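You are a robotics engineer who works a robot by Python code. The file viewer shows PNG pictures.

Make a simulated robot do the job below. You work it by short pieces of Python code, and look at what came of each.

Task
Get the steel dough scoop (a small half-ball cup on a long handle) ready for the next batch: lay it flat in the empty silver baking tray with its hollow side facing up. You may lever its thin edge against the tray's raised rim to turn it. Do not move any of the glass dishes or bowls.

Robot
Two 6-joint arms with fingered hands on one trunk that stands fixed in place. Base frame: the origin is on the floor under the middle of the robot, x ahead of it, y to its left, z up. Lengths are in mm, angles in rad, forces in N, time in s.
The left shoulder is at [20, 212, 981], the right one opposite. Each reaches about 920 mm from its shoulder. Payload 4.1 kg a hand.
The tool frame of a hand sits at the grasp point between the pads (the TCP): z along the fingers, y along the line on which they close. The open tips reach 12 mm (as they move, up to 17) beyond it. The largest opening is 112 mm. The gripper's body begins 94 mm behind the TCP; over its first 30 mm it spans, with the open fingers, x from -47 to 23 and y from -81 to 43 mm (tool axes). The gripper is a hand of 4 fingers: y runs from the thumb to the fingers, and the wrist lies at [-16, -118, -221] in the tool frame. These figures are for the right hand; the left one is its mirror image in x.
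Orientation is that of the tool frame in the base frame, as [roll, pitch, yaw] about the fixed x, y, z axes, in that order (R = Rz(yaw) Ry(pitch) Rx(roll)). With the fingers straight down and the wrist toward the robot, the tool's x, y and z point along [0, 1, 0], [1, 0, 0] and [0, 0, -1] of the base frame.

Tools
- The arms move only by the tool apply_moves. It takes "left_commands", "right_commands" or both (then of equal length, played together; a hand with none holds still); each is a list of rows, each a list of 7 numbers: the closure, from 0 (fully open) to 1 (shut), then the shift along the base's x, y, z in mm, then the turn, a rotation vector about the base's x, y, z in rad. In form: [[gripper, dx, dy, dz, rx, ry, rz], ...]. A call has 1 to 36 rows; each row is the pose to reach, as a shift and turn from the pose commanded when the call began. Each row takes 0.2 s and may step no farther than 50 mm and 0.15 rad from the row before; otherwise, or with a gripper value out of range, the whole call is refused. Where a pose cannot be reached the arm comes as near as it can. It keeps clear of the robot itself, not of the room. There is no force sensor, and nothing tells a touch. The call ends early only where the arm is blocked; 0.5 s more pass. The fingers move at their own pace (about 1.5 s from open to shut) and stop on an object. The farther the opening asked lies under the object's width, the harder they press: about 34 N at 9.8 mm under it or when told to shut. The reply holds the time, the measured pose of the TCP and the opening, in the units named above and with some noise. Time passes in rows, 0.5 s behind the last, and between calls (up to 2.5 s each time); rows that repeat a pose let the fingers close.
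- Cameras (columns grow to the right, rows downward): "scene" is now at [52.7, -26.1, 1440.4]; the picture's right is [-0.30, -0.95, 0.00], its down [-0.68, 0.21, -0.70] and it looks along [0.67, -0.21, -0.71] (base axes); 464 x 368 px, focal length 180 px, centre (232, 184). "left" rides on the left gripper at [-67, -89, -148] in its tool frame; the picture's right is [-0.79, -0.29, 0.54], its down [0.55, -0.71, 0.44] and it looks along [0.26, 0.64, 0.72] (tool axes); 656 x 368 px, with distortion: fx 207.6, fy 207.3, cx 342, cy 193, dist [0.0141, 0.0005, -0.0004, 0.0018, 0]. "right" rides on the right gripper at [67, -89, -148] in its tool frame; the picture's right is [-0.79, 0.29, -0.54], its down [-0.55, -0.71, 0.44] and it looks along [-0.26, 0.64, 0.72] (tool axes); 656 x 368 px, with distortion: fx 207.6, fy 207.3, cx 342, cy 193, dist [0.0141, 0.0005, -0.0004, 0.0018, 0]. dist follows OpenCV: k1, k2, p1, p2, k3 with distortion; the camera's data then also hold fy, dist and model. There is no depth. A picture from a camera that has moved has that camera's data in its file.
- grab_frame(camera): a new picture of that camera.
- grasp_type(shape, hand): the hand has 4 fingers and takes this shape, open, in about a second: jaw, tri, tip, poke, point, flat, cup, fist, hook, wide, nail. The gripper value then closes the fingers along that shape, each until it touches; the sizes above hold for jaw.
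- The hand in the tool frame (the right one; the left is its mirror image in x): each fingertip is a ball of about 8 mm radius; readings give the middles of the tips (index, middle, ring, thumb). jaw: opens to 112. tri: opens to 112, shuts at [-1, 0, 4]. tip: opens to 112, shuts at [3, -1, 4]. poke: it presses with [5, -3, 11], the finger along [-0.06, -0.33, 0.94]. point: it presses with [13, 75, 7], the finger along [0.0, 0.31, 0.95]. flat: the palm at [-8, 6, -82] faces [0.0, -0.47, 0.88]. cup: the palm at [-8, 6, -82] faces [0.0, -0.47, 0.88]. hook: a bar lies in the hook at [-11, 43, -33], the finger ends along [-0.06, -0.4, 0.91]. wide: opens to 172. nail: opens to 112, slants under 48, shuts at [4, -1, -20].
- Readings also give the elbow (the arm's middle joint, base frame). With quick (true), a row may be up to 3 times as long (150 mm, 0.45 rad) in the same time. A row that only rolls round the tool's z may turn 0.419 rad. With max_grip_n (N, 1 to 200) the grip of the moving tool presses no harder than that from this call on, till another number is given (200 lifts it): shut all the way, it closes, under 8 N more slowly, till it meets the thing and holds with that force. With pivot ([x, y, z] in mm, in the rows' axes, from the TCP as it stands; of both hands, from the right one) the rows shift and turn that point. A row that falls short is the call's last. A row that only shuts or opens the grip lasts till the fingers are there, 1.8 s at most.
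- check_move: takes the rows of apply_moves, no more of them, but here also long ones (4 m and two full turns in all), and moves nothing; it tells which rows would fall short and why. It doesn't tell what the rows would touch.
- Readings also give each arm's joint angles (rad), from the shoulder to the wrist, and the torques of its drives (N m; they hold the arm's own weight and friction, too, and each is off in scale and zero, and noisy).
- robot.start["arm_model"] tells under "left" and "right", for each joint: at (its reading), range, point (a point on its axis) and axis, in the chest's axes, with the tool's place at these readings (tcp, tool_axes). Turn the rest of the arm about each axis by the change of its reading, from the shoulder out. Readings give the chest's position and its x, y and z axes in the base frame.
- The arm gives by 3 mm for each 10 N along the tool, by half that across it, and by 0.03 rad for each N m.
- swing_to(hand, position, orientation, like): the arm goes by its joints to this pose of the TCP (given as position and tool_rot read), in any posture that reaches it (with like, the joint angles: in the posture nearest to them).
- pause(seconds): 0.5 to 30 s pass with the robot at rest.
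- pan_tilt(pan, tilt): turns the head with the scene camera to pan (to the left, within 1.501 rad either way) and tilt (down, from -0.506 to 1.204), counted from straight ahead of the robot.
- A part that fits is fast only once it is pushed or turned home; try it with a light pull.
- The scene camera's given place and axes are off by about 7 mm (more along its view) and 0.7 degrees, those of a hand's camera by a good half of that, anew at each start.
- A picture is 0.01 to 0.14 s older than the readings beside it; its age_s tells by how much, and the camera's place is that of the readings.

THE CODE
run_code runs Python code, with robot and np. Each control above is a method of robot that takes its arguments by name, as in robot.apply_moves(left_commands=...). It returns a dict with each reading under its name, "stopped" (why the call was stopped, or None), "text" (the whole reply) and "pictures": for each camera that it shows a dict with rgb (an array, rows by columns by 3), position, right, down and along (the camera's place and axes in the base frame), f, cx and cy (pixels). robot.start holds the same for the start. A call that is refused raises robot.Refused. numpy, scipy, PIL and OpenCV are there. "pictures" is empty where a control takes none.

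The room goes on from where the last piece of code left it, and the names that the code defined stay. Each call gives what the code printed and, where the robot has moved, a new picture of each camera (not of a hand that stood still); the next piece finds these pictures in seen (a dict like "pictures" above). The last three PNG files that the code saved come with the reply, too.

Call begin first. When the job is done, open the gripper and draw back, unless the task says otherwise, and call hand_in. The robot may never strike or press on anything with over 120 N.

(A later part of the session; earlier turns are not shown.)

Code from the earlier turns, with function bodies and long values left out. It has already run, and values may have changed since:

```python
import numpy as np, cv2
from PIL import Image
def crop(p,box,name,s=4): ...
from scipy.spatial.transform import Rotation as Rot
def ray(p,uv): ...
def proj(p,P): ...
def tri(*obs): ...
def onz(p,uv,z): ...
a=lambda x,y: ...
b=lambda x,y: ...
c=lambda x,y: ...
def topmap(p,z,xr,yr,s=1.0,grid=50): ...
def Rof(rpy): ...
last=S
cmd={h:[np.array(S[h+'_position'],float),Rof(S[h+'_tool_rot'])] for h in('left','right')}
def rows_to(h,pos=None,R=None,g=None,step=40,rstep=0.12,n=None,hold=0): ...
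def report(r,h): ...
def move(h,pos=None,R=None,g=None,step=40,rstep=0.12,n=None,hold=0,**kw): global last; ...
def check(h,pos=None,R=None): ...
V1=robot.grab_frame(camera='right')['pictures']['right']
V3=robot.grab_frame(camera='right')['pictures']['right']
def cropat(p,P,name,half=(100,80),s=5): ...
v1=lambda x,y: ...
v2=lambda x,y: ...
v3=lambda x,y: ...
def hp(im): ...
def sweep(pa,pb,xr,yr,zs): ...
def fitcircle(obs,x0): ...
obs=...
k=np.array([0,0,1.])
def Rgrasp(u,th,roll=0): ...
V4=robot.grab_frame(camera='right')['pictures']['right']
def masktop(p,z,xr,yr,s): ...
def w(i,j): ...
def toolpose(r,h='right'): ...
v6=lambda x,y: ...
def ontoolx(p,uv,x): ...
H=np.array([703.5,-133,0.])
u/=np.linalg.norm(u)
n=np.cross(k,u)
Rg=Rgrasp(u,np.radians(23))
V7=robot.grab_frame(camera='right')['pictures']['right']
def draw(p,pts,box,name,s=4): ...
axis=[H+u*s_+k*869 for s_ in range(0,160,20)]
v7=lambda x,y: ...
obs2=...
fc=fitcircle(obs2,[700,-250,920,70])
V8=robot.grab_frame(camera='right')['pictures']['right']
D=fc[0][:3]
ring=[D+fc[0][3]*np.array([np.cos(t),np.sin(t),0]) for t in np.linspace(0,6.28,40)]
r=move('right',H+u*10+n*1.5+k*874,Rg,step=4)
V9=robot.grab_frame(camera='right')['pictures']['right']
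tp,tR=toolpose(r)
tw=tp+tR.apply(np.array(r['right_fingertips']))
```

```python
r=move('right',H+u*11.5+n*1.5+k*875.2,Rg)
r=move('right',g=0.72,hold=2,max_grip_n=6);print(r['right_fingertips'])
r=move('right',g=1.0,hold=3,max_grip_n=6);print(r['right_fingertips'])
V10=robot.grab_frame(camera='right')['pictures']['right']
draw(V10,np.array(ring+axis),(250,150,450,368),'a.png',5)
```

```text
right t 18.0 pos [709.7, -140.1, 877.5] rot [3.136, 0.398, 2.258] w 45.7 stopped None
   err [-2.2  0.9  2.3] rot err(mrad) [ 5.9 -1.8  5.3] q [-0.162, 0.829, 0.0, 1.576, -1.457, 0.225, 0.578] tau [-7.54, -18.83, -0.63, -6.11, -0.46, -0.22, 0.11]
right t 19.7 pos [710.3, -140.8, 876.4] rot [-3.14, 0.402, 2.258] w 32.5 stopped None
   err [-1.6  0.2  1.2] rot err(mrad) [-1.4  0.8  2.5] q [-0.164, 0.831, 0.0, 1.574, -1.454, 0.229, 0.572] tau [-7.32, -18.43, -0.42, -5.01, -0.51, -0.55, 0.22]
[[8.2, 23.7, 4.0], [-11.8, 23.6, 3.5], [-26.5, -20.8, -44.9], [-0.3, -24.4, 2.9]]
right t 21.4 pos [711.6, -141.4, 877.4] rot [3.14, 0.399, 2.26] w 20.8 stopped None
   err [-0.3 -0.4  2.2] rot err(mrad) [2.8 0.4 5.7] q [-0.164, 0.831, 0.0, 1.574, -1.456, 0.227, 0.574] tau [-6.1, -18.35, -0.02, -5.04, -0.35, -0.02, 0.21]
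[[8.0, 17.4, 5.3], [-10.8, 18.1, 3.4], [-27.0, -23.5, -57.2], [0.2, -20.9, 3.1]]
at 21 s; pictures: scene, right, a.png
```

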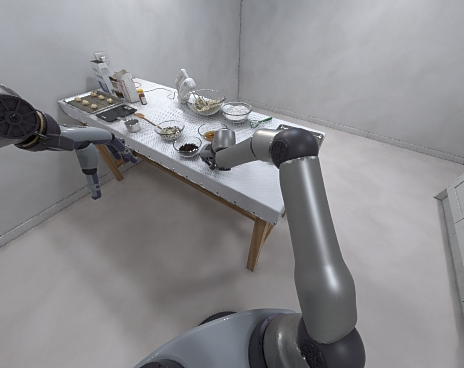

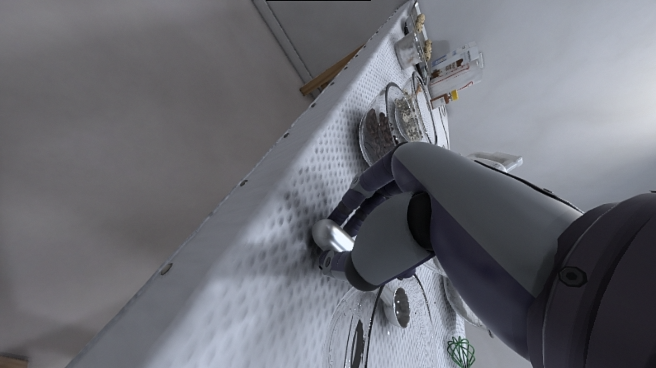

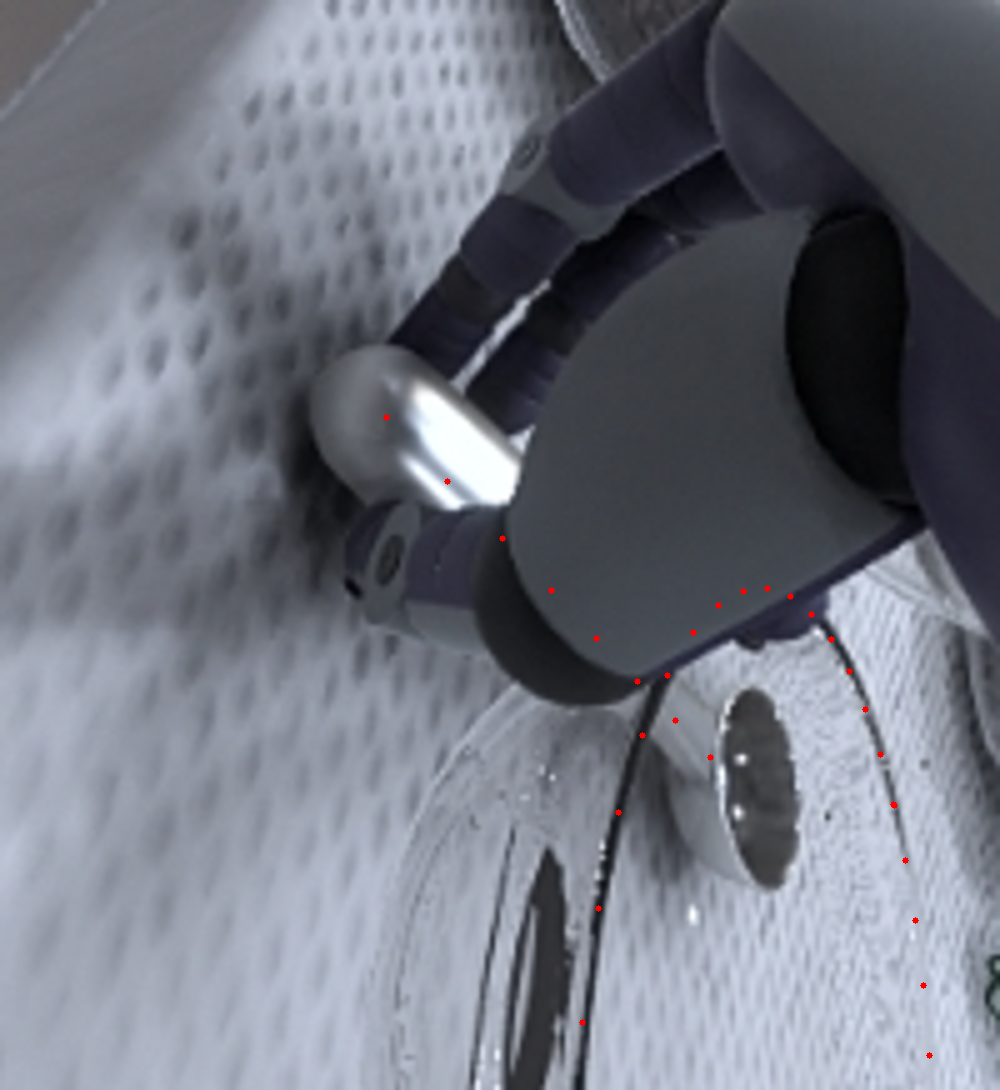

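```python
oc=[(V4,(47,100)),(V4,(218,128)),(V4,(150,163)),(V4,(80,138)),(V4,(200,92)),(V3,(203,160)),(V3,(100,209)),(V3,(170,196)),(V3,(20,190)),(V1,(157,80)),(V1,(80,109)),(V1,(130,103)),v6(630,171),v6(580,230),v6(600,360)]
print('choc',fitcircle(oc,[860,-45,914,68]))
os_=[(V4,(229,90)),(V4,(322,125)),(V4,(295,146)),(V4,(255,70)),(V3,(218,105)),(V3,(322,148)),(V3,(290,170)),(V1,(177,45)),(V1,(291,92)),(V1,(265,111))]
print('syrup',fitcircle(os_,[960,-190,914,75]))
r=move('right',g=1.0,hold=2,max_grip_n=25);print(r['right_fingertips'])
V11=robot.grab_frame(camera='right')['pictures']['right']
draw(V11,np.array(ring+axis),(250,150,450,368),'a.png',5)
```

```text
choc (array([857.5, -44.5, 916.5,  68.2]), np.float64(3.238534544478753))
syrup (array([ 953. , -195.5,  914.8,   81.1]), np.float64(2.8370542193092234))
right t 22.2 pos [711.4, -141.7, 877.2] rot [3.141, 0.4, 2.259] w 19.1 stopped None
   err [-0.5 -0.7  2. ] rot err(mrad) [1.4 0.5 4.3] q [-0.164, 0.831, 0.0, 1.574, -1.456, 0.229, 0.572] tau [-6.74, -18.24, -0.36, -5.4, -0.32, -0.04, 0.19]
[[8.4, 16.3, 4.1], [-10.8, 18.1, 3.4], [-27.8, -24.3, -61.8], [0.0, -18.9, 3.2]]
at 22 s; pictures: scene, a.png
```

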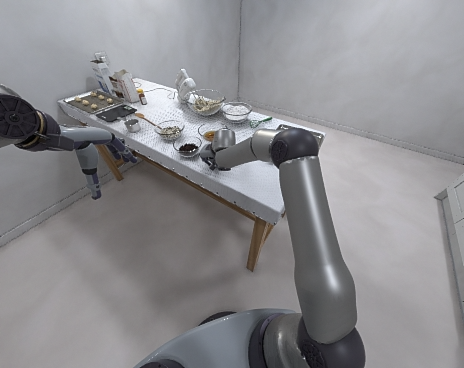

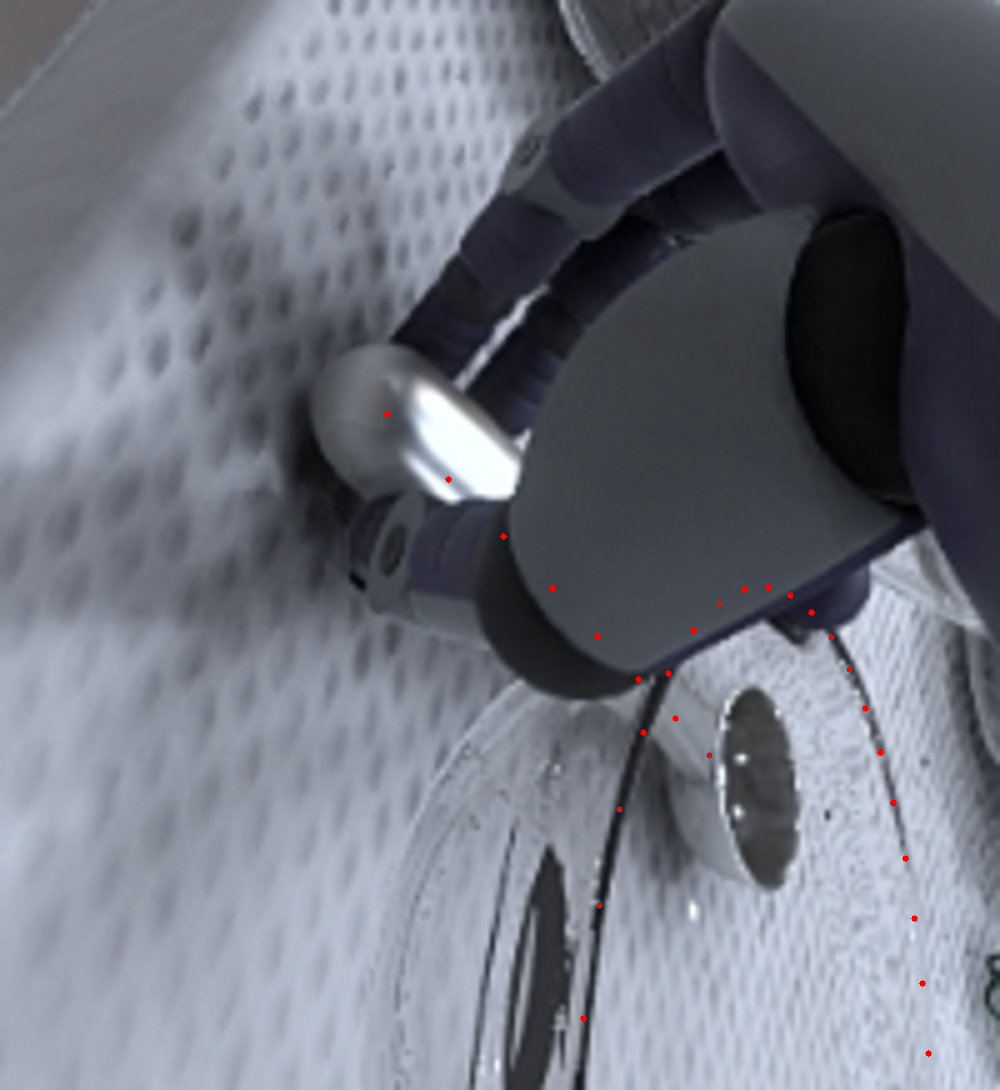

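```python
G0=cmd['right'][0].copy()
r=move('right',G0+n*9+k*3.5,Rg,step=3)
Va=robot.grab_frame(camera='right')['pictures']['right']
r=move('right',G0+n*38+k*9,Rg,step=5);print(r['right_fingertips'])
V12=robot.grab_frame(camera='right')['pictures']['right']
draw(Va,np.array(ring),(250,150,450,368),'a.png',4)
draw(V12,np.array(ring),(250,150,450,368),'b.png',4)
```

```text
right t 23.4 pos [718.6, -134.5, 877.0] rot [-3.138, 0.399, 2.26] w 19.1 stopped None
   err [-0.3  0.8 -1.7] rot err(mrad) [-0.2  4.1  3.7] q [-0.187, 0.853, 0.0, 1.525, -1.337, 0.25, 0.471] tau [-8.42, -20.51, -0.13, -6.97, -0.65, -0.55, 0.14]
right t 25.1 pos [742.4, -117.1, 883.0] rot [-3.139, 0.402, 2.258] w 19.6 stopped None
   err [ 1.  -0.2 -1.2] rot err(mrad) [-2.   1.5  2.1] q [-0.243, 0.935, 0.0, 1.325, -0.99, 0.335, 0.148] tau [-9.39, -21.28, -0.11, -7.5, -0.8, -0.79, 0.09]
[[8.2, 18.3, 5.4], [-10.5, 17.3, 4.2], [-28.3, -24.0, -62.8], [0.2, -19.1, 2.8]]
at 25 s; pictures: scene, right, a.png, b.png
```

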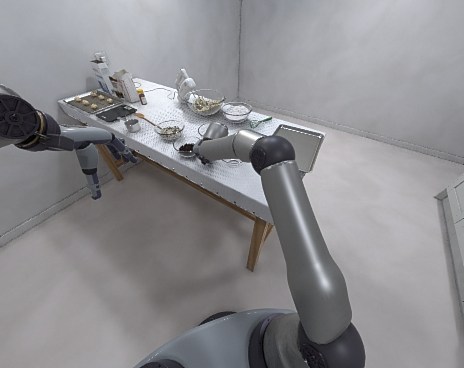

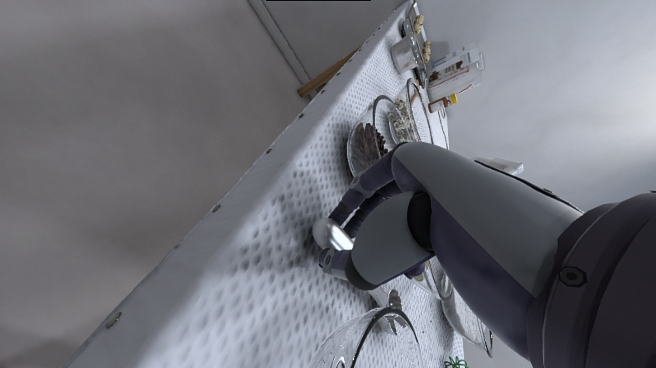

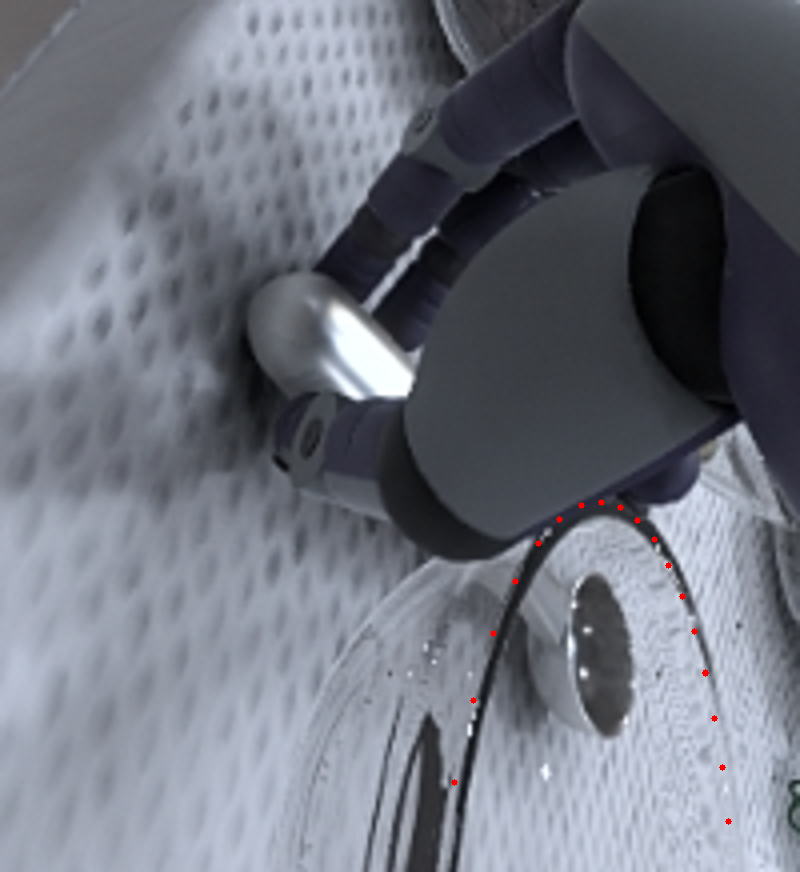

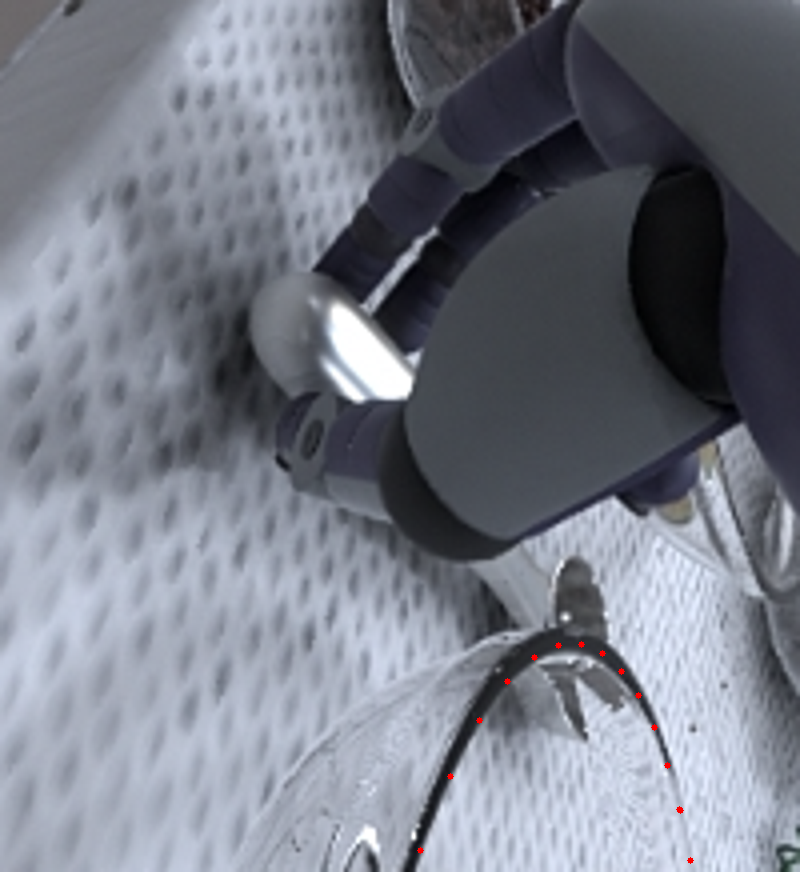

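```python
tp,tR=toolpose(last)
print('index PIP',[ (lambda o,d:(o+d*(x-o[0])/d[0]))(tR.inv().apply(ray(V12,(354.5,181))[0]-tp),tR.inv().apply(ray(V12,(354.5,181))[1])) for x in (22,16,10)])
Y=Rot.from_rotvec(k*np.radians(6));u2=Y.apply(u);n2=Y.apply(n)
H2=H-u*34+n*30
check('right',H2+u2*55+k*876,Rgrasp(u2,np.radians(18)))
r=move('right',H2+u2*11.5+n2*1.5+k*880,Y*Rg,step=5);print(r['right_fingertips'])
V13=robot.grab_frame(camera='right')['pictures']['right']
draw(V13,np.array(ring+[H2+u2*s_+k*871 for s_ in range(0,160,20)]),(250,150,450,368),'a.png',4)
```

```text
index PIP [array([ 22. ,  26.4, -38.7]), array([ 16. ,  41.9, -24.2]), array([10. , 57.4, -9.6])]
every row is in reach
right fingertips at the last pose, as now bent (base frame): [[752.0, -109.0, 869.0], [764.0, -122.0, 876.0], [732.0, -148.0, 945.0], [730.0, -140.0, 873.0]]
right t 27.1 pos [713.5, -96.2, 881.2] rot [-3.14, 0.404, 2.358] w 19.2 stopped None
   err [-1.  -1.5  1.2] rot err(mrad) [-2.9 -0.8 -2.3] q [-0.246, 0.873, 0.0, 1.499, -1.189, 0.236, 0.293] tau [-7.67, -20.13, 0.01, -6.74, -0.6, -0.8, 0.23]
[[8.2, 18.3, 5.4], [-10.5, 17.3, 4.2], [-28.3, -24.0, -62.8], [-1.6, -18.4, 3.5]]
at 27 s; pictures: scene, right, a.png
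```

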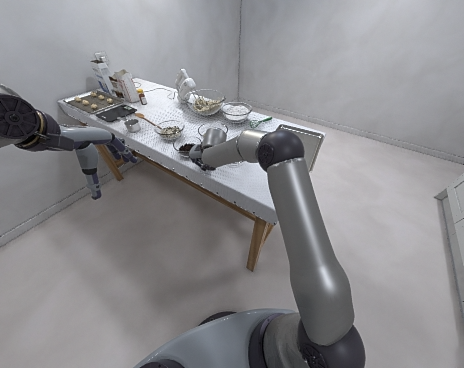

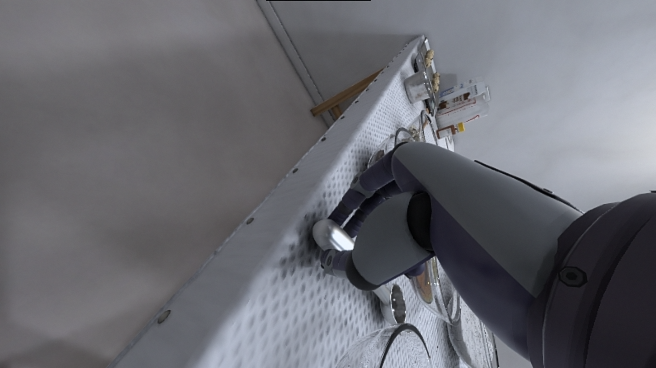

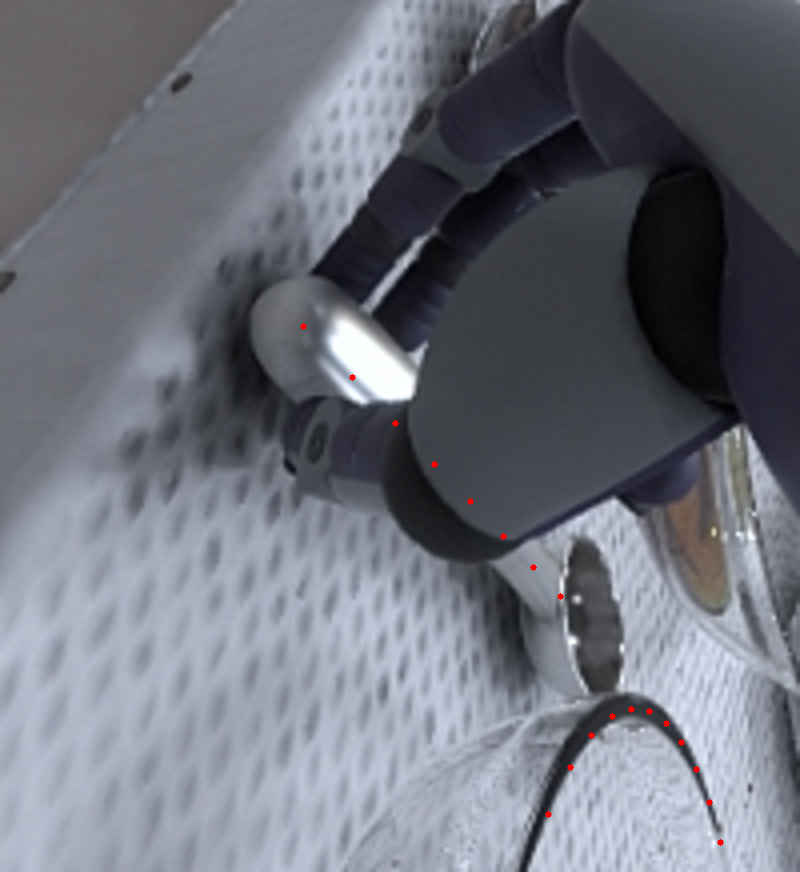

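```python
r=move('right',H2+u2*11.5+n2*1.5+k*876,step=2)
r=move('right',g=0.80,hold=1,max_grip_n=6)
r=move('right',g=0.58,hold=3)
V14=robot.grab_frame(camera='right')['pictures']['right']
robot.pause(seconds=1.5)
V15=robot.grab_frame(camera='right')['pictures']['right']
ax2=[H2+u2*s_+k*871 for s_ in range(0,160,20)]
draw(V14,np.array(ring+ax2),(250,150,450,368),'a.png',4)
draw(V15,np.array(ring+ax2),(250,150,450,368),'b.png',4)
```

```text
right t 28.0 pos [714.9, -94.4, 877.0] rot [3.141, 0.404, 2.357] w 19.3 stopped None
   err [0.4 0.3 1. ] rot err(mrad) [-1.4 -2.2 -2.4] q [-0.241, 0.878, 0.0, 1.506, -1.234, 0.229, 0.337] tau [-7.6, -19.91, -0.34, -5.69, -0.56, -0.67, 0.29]
right t 28.6 pos [714.7, -94.2, 877.0] rot [3.141, 0.404, 2.357] w 22.4 stopped None
   err [0.2 0.5 1. ] rot err(mrad) [-1.4 -2.2 -2.4] q [-0.241, 0.878, 0.0, 1.506, -1.23, 0.227, 0.333] tau [-7.3, -19.05, -0.04, -5.51, -0.38, -0.54, 0.16]
right t 30.2 pos [714.7, -94.1, 876.8] rot [3.139, 0.405, 2.355] w 47.8 stopped None
   err [0.2 0.6 0.8] rot err(mrad) [-0.8 -4.2 -3.6] q [-0.241, 0.878, 0.0, 1.508, -1.229, 0.225, 0.333] tau [-7.41, -19.65, -0.22, -5.83, -0.62, -0.39, 0.22]
at 32 s; pictures: scene, right, a.png, b.png
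```

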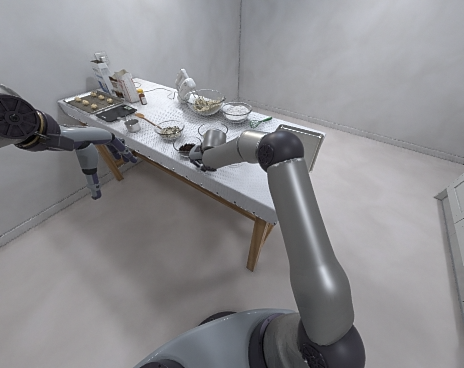

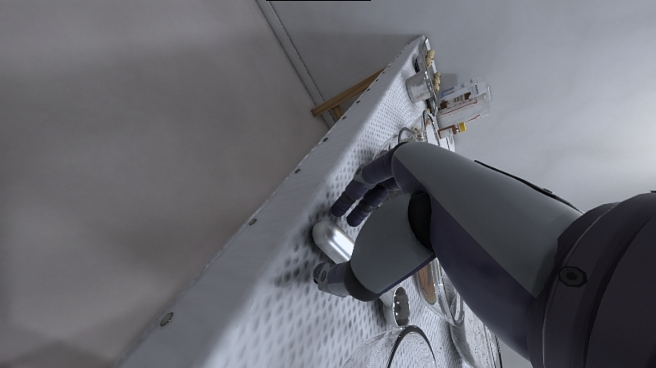

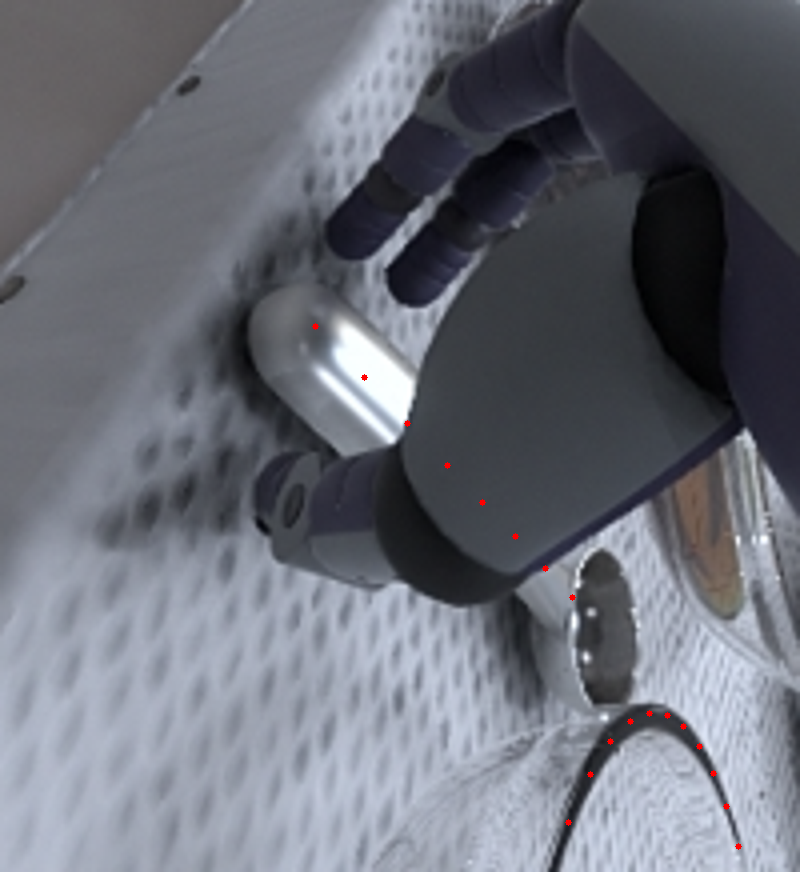

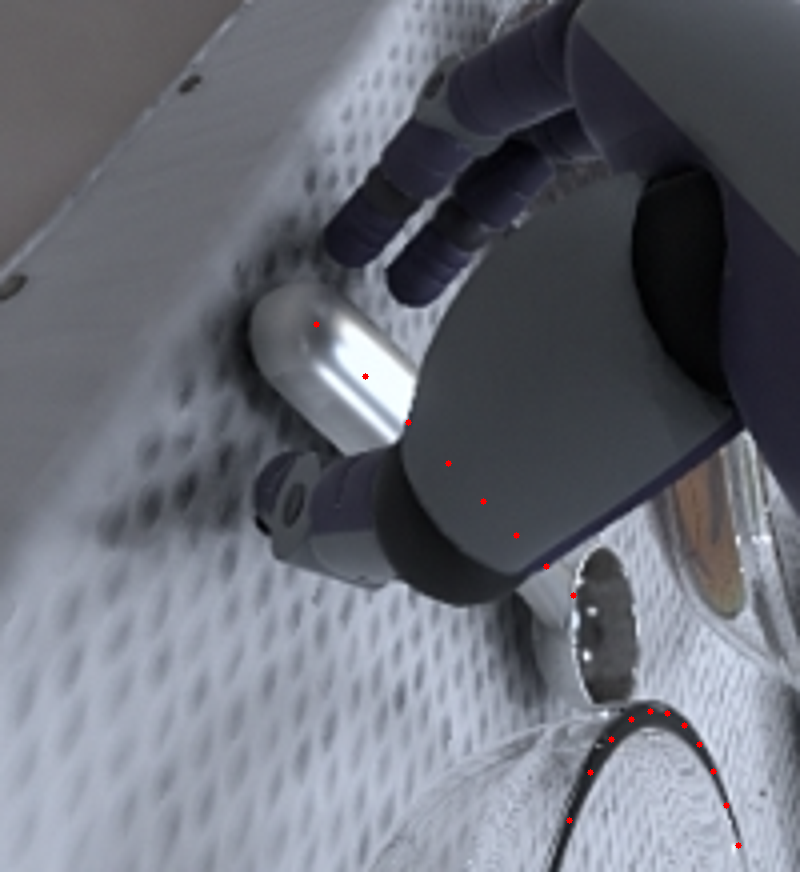

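```python
r=move('right',cmd['right'][0]+k*50,step=12)
r=move('right',[700,-120,1010],step=30)
Rv=Rof([np.pi,0,1.25])
r=move('right',[700,-200,1010],Rv)
W1=robot.grab_frame(camera='right')['pictures']['right']
r=move('right',[640,-280,1010],Rv)
W2=robot.grab_frame(camera='right')['pictures']['right']
Image.fromarray(topmap(W1,871,(660,860),(-290,-50),4.0,10)).save('a.png')
Image.fromarray(topmap(W2,871,(660,860),(-290,-50),4.0,10)).save('b.png')
draw(W1,np.array(ring),(0,0,656,368),'c.png',2)
```

```text
right t 33.1 pos [712.3, -95.2, 927.2] rot [3.141, 0.405, 2.356] w 47.0 stopped None
   err [-2.2 -0.5  1.2] rot err(mrad) [-2.1 -2.9 -3.4] q [-0.309, 0.834, 0.0, 1.384, -0.799, 0.36, -0.068] tau [-7.69, -19.89, -0.26, -6.89, -1.01, -0.83, 0.2]
right t 34.2 pos [699.0, -119.9, 1010.4] rot [3.141, 0.405, 2.356] w 47.0 stopped None
   err [-1.   0.1  0.4] rot err(mrad) [-2.1 -2.9 -3.4] q [-0.346, 0.724, 0.0, 1.255, -0.532, 0.571, -0.342] tau [-7.59, -18.82, -0.64, -7.01, -1.04, -1.07, 0.23]
right t 36.6 pos [698.8, -200.0, 1009.3] rot [-3.139, 0.0, 1.249] w 47.0 stopped None
   err [-1.2  0.  -0.7] rot err(mrad) [ 0.8  2.5 -1. ] q [-0.276, 0.752, 0.0, 1.192, -0.883, 0.871, 0.962] tau [-7.18, -19.44, -0.29, -6.83, -1.41, -0.7, 0.23]
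right t 37.7 pos [638.7, -281.5, 1009.4] rot [-3.141, 0.0, 1.251] w 47.0 stopped None
   err [-1.3 -1.5 -0.6] rot err(mrad) [0.2 0.6 1. ] q [-0.152, 0.508, 0.0, 1.562, -0.969, 0.702, 1.009] tau [-6.96, -16.37, -0.46, -7.36, -1.14, -0.57, 0.09]
at 38 s; pictures: scene, right, a.png, b.png, c.png
```

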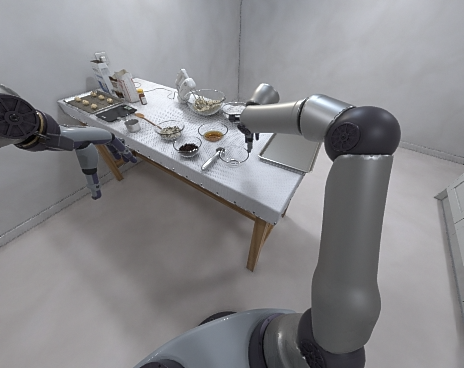

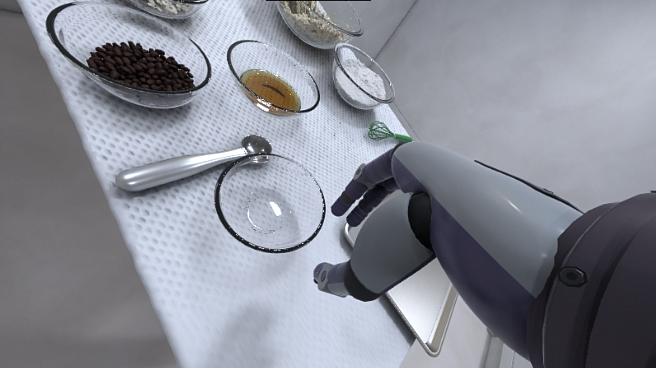

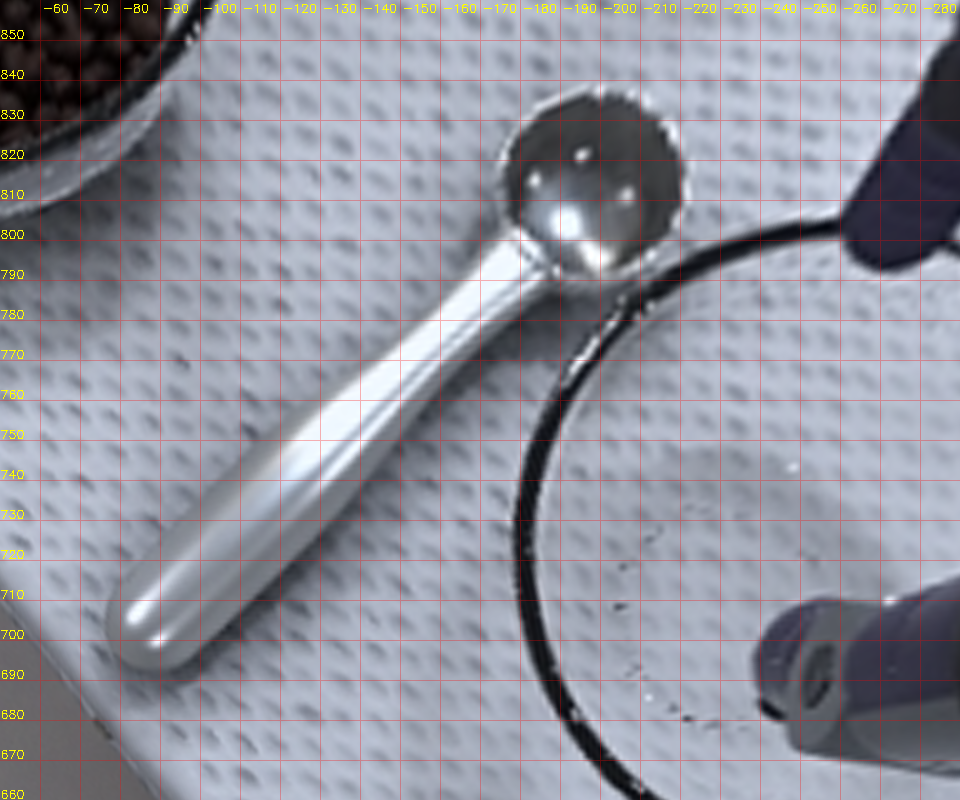

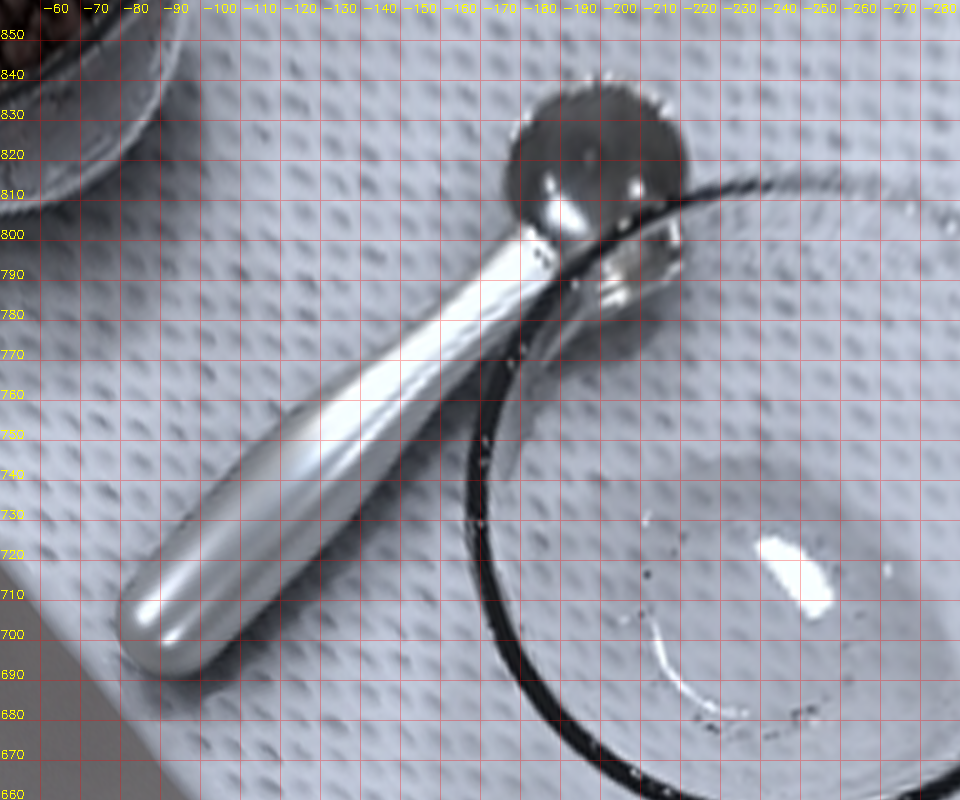

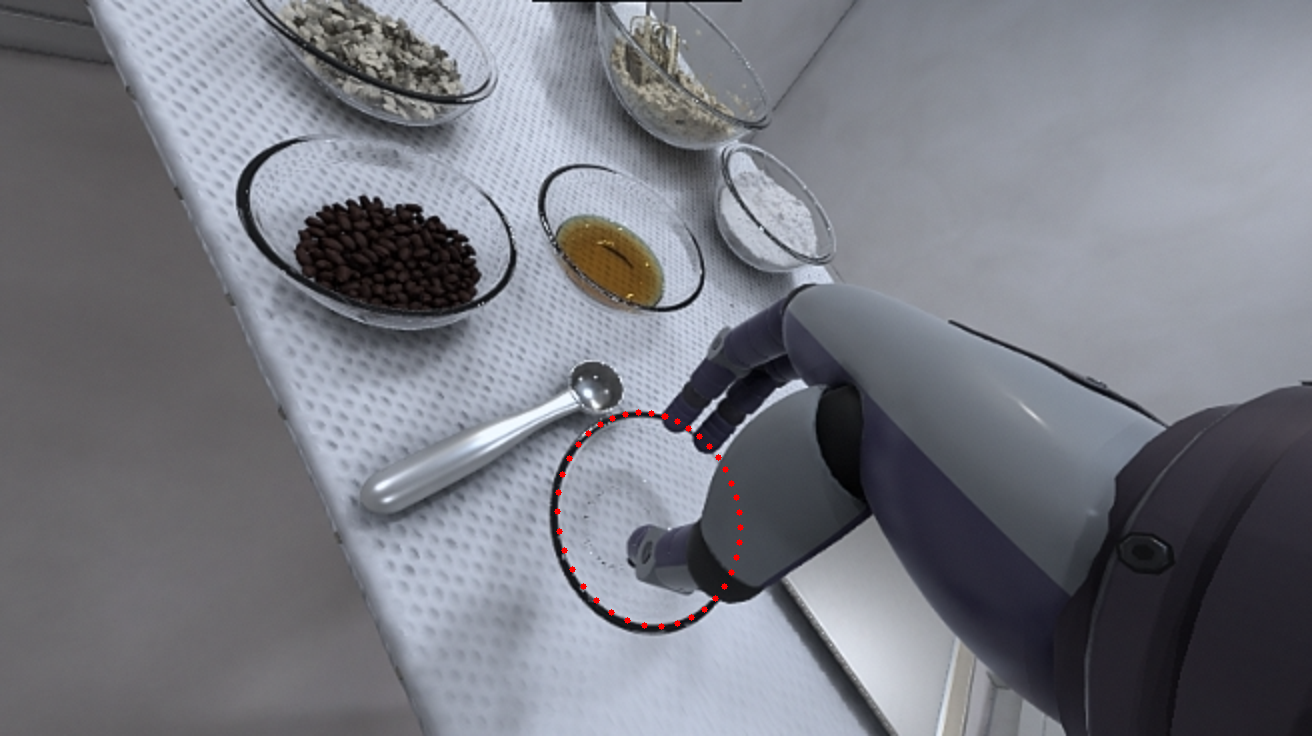

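```python
r=move('right',[560,-500,1030],Rv)
T1=robot.grab_frame(camera='right')['pictures']['right']
check('right',[620,-640,1010],Rv)
r=move('right',[560,-650,1010],Rv)
T2=robot.grab_frame(camera='right')['pictures']['right']
crop(T1,(0,0,420,368),'a.png',3);crop(T2,(0,0,420,368),'b.png',3)
```

```text
right t 39.3 pos [558.9, -499.1, 1031.5] rot [-3.141, -0.001, 1.252] w 47.0 stopped None
   err [-1.1  0.9  1.5] rot err(mrad) [1.1 0.2 2. ] q [0.234, 0.337, 0.0, 1.443, -0.518, 0.663, 0.267] tau [-5.58, -15.8, -0.34, -7.36, -1.01, -0.92, 0.18]
right hand would fall short: row 4 (row 4: the arm is stretched; short by 21.0 mm and 0.0 rad; no clear posture reaches the last pose from here; it does with the tool turned by [-0.087, -0.244, 0.0] rad about the base axes)
right fingertips at the last pose, as now bent (base frame): [[651.0, -641.0, 1006.0], [645.0, -660.0, 1006.0], [590.0, -659.0, 1055.0], [589.0, -630.0, 1007.0]]
right t 40.5 pos [558.5, -649.1, 1012.4] rot [-3.139, -0.001, 1.252] w 47.0 stopped None
   err [-1.5  0.9  2.4] rot err(mrad) [1.8 2.1 2. ] q [0.506, 0.641, 0.0, 0.716, -0.14, 0.984, -0.274] tau [-6.14, -21.36, -0.15, -6.49, -0.72, -1.01, 0.22]
at 40 s; pictures: scene, right, a.png, b.png
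```

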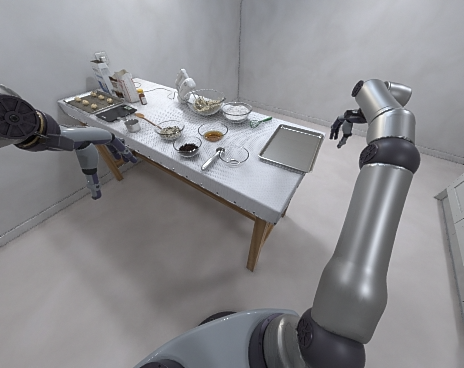

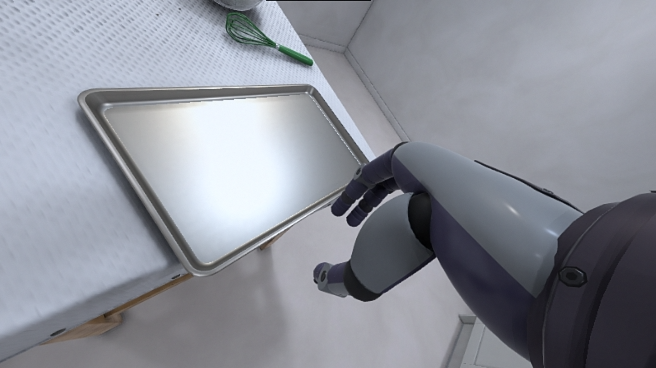

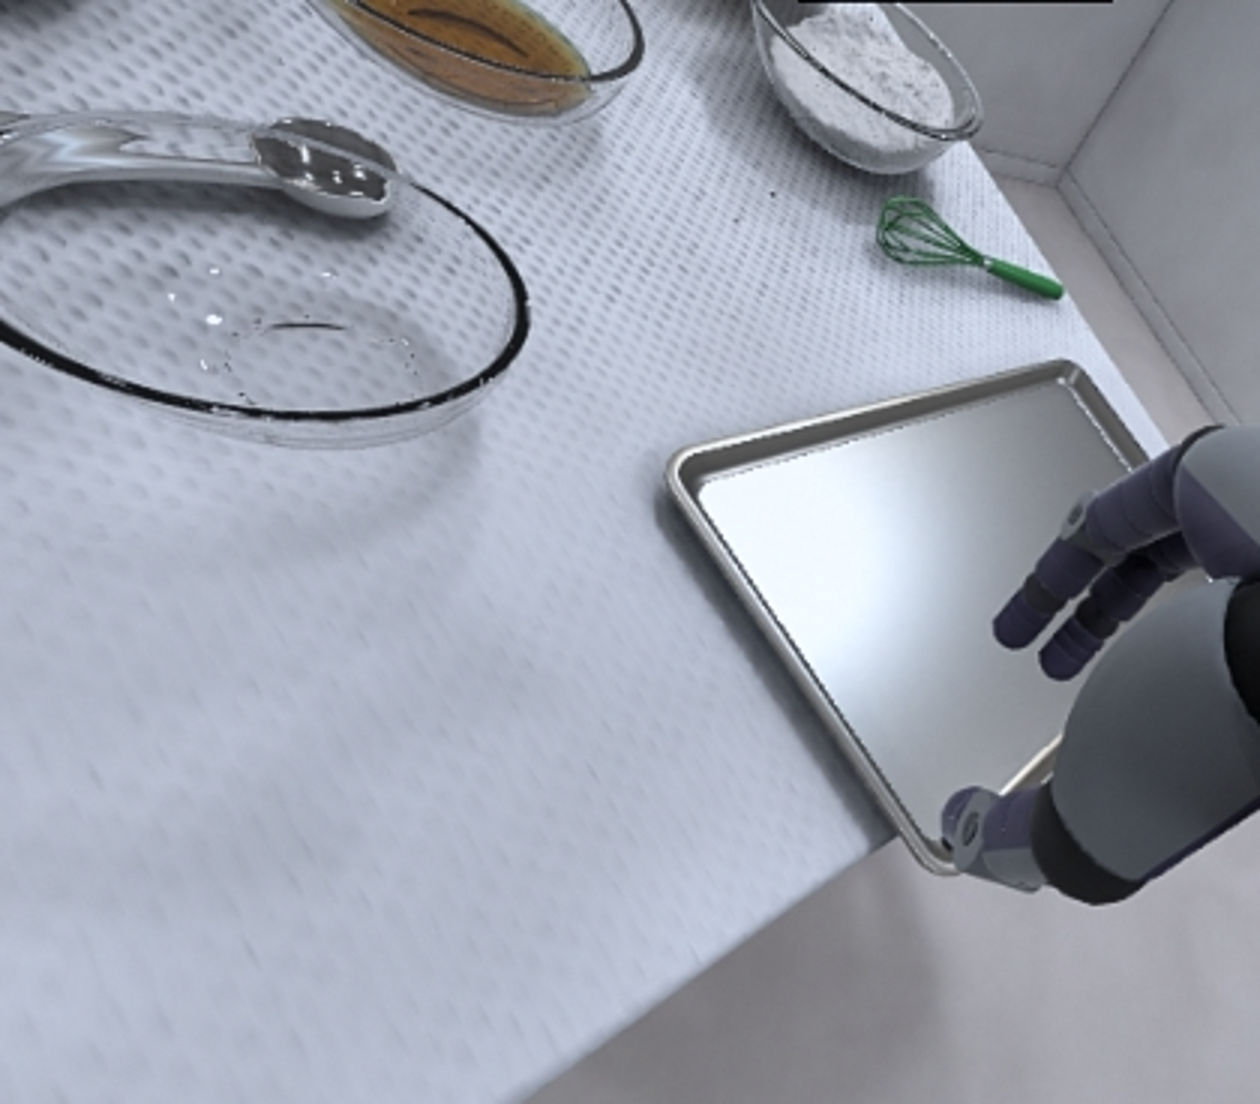

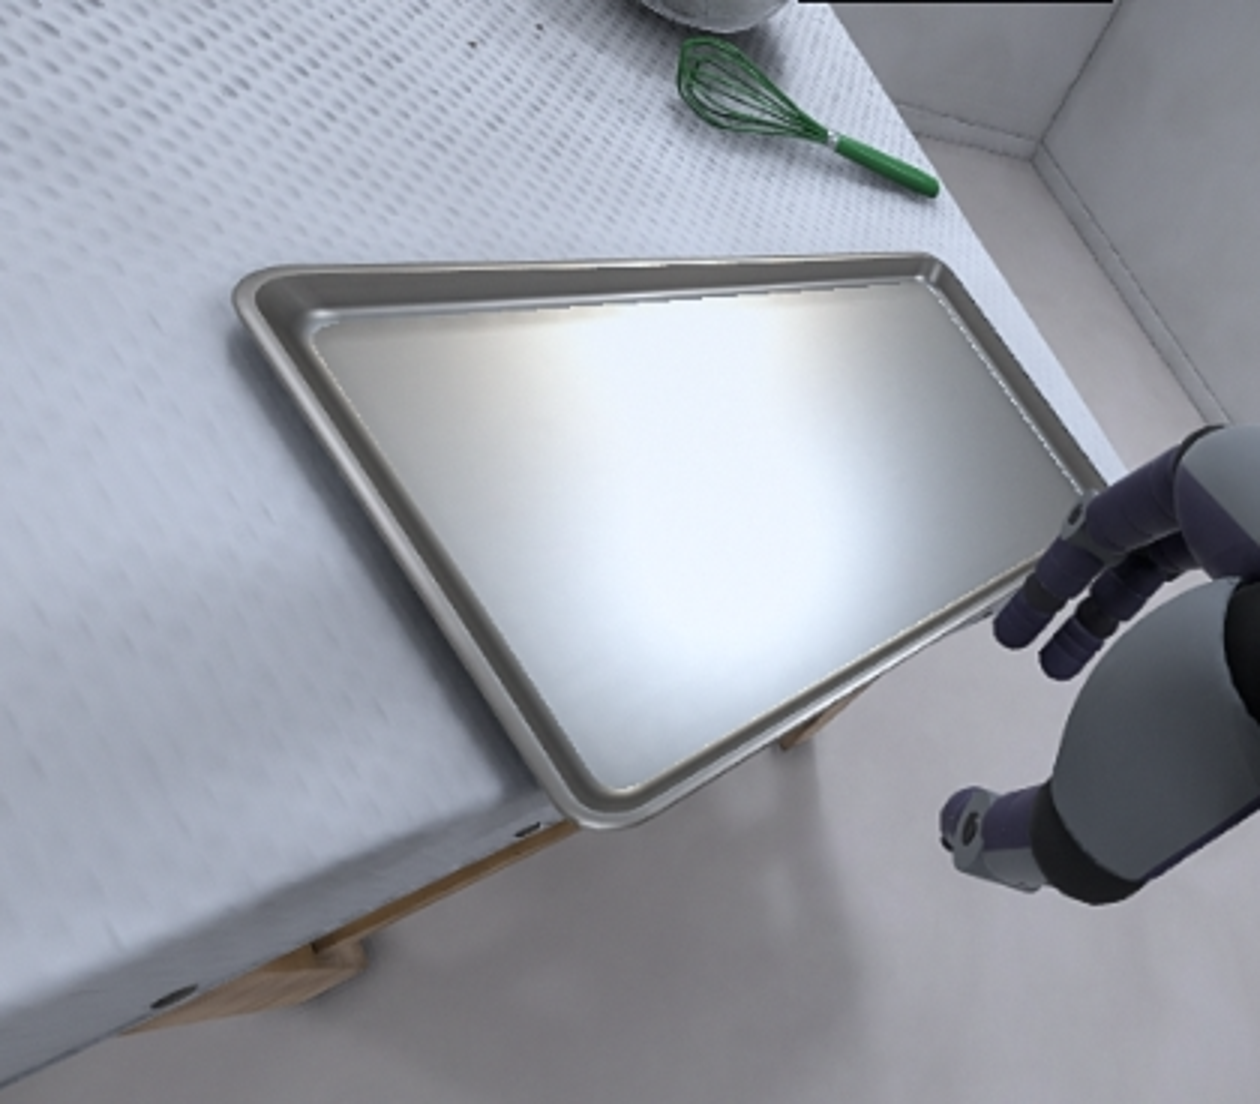

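```python
t1=lambda x,y:(T1,(x/3-.5,y/3-.5));t2=lambda x,y:(T2,(x/3-.5,y/3-.5))
print('floor NL',tri(t1(700,487),t2(316,331),b(657,410)))
print('floor FL',tri(t1(1062,382),t2(922,280),b(953,310)))
print('rim NL',tri(t1(673,465),t2(243,283),b(632,395)))
print('rim FL',tri(t1(1068,362),t2(930,255),b(958,291)))
print('rim NR',tri(t1(940,870),t2(598,825),b(887,679)))
print('floor NR',onz(*t2(618,792),859))
Image.fromarray(topmap(T2,859,(480,1020),(-860,-330),2.0,50)).save('a.png')
```

```text
floor NL (array([ 716.3, -391.5,  854.9]), array([0.4, 2.4, 2. ]))
floor FL (array([ 959.6, -634.8,  856.2]), array([1.3, 1.6, 2.7]))
rim NL (array([ 712.2, -376.7,  871.3]), array([0.9, 0.7, 0.3]))
rim FL (array([ 974.4, -634. ,  869.1]), array([0.4, 2. , 1.8]))
rim NR (array([ 535.7, -553.5,  863.6]), array([0.4, 0.3, 0.2]))
floor NR [ 548.6 -555.9  859. ]
at 40 s; pictures: a.png
```

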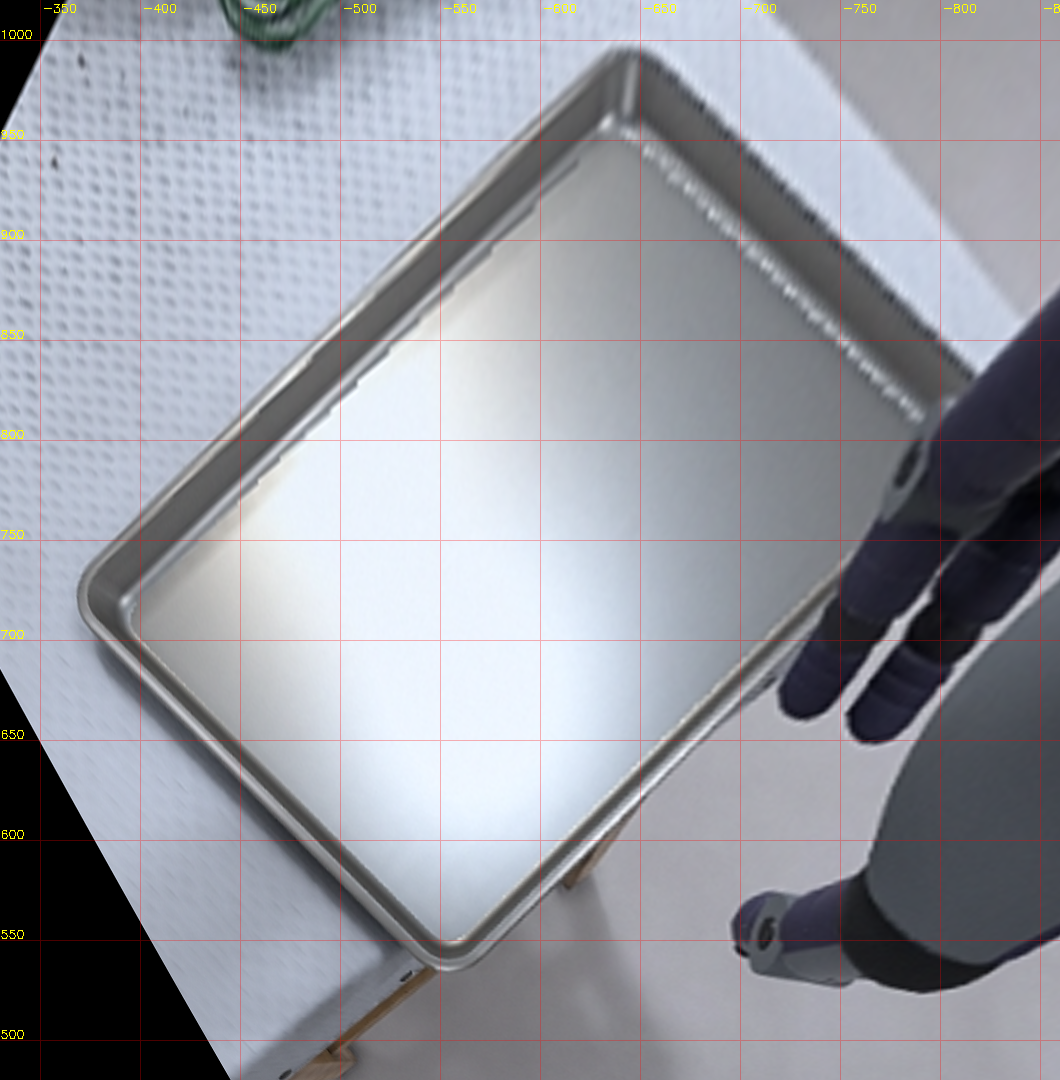

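```python
ut=np.array([0.708,-0.706,0]);ut/=np.linalg.norm(ut);nt=np.cross(k,ut);Tn=np.array([628,-472,0.])
H3=np.array([704,-88.5,0]);u3=np.array([108,-109.5,0]);u3/=np.linalg.norm(u3);n3=np.cross(k,u3)
LEAN=np.radians(18)
Rg3=Rgrasp(u3,LEAN)
r=move('right',[560,-480,1020],Rv)
r=move('right',[640,-330,1010],Rg3)
for d in (100,125,145):
    for z in (880,950):
        print(d,z);check('right',Tn+ut*d+k*z,Rgrasp(ut,LEAN))
print('lift');check('right',H3+u3*56+k*960,Rg3)
```

```text
right t 41.9 pos [558.9, -479.6, 1020.2] rot [3.141, 0.002, 1.251] w 47.0 stopped None
   err [-1.1  0.4  0.2] rot err(mrad) [-2.1  0.1  1. ] q [0.208, 0.319, 0.0, 1.55, -0.613, 0.602, 0.389] tau [-4.99, -15.28, -0.19, -7.15, -1.02, -0.82, 0.11]
right t 44.4 pos [638.6, -330.9, 1011.1] rot [-3.137, 0.315, 2.355] w 47.0 stopped None
   err [-1.4 -0.9  1.1] rot err(mrad) [-3.7  2.5  4.3] q [0.014, 0.518, 0.0, 1.255, -0.031, 0.726, -1.004] tau [-6.55, -17.83, -0.39, -7.02, -0.43, -0.82, 0.16]
100 880
right hand would fall short: row 6, 7 (row 6: the arm is stretched; short by 6.0 mm and 0.0 rad; no clear posture reaches the last pose from here; it does with the tool turned by [-0.017, -0.506, 0.122] rad about the base axes)
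right fingertips at the last pose, as now bent (base frame): [[714.0, -515.0, 874.0], [728.0, -529.0, 880.0], [691.0, -566.0, 932.0], [676.0, -566.0, 878.0]]
100 950
right hand would fall short: row 5, 6 (row 5: the arm is stretched; short by 23.0 mm and 0.0 rad; no clear posture reaches the last pose from here; it does with the tool turned by [-0.017, -0.506, 0.122] rad about the base axes)
right fingertips at the last pose, as now bent (base frame): [[714.0, -515.0, 944.0], [728.0, -529.0, 950.0], [691.0, -566.0, 1002.0], [676.0, -566.0, 948.0]]
125 880
right hand would fall short: row 5, 6, 7 (row 5: the arm is stretched; short by 3.0 mm and 0.0 rad; no clear posture reaches the last pose from here; it does with the tool turned by [-0.367, -0.367, 0.0] rad about the base axes)
right fingertips at the last pose, as now bent (base frame): [[732.0, -533.0, 874.0], [746.0, -546.0, 880.0], [708.0, -584.0, 932.0], [694.0, -584.0, 878.0]]
125 950
right hand would fall short: row 5, 6, 7 (row 5: the arm is stretched; short by 23.0 mm and 0.0 rad; no clear posture reaches the last pose from here; it does with the tool turned by [-0.367, -0.367, 0.0] rad about the base axes)
right fingertips at the last pose, as now bent (base frame): [[732.0, -533.0, 944.0], [746.0, -546.0, 950.0], [708.0, -584.0, 1002.0], [694.0, -584.0, 948.0]]
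145 880
right hand would fall short: row 6, 7, 8 (row 6: the arm is stretched; short by 37.0 mm and 0.0 rad; no clear posture reaches the last pose from here; it does with the tool turned by [-0.367, -0.367, 0.0] rad about the base axes)
right fingertips at the last pose, as now bent (base frame): [[746.0, -547.0, 874.0], [760.0, -561.0, 880.0], [723.0, -598.0, 932.0], [708.0, -598.0, 878.0]]
145 950
right hand would fall short: row 4, 5, 6, 7 (row 4: the arm is stretched; short by 5.0 mm and 0.0 rad; no clear posture reaches the last pose from here)
right fingertips at the last pose, as now bent (base frame): [[746.0, -547.0, 944.0], [760.0, -561.0, 950.0], [723.0, -598.0, 1002.0], [708.0, -598.0, 948.0]]
lift
every row is in reach
right fingertips at the last pose, as now bent (base frame): [[759.0, -101.0, 954.0], [773.0, -115.0, 960.0], [735.0, -152.0, 1012.0], [720.0, -151.0, 958.0]]
at 44 s; pictures: scene, right
```

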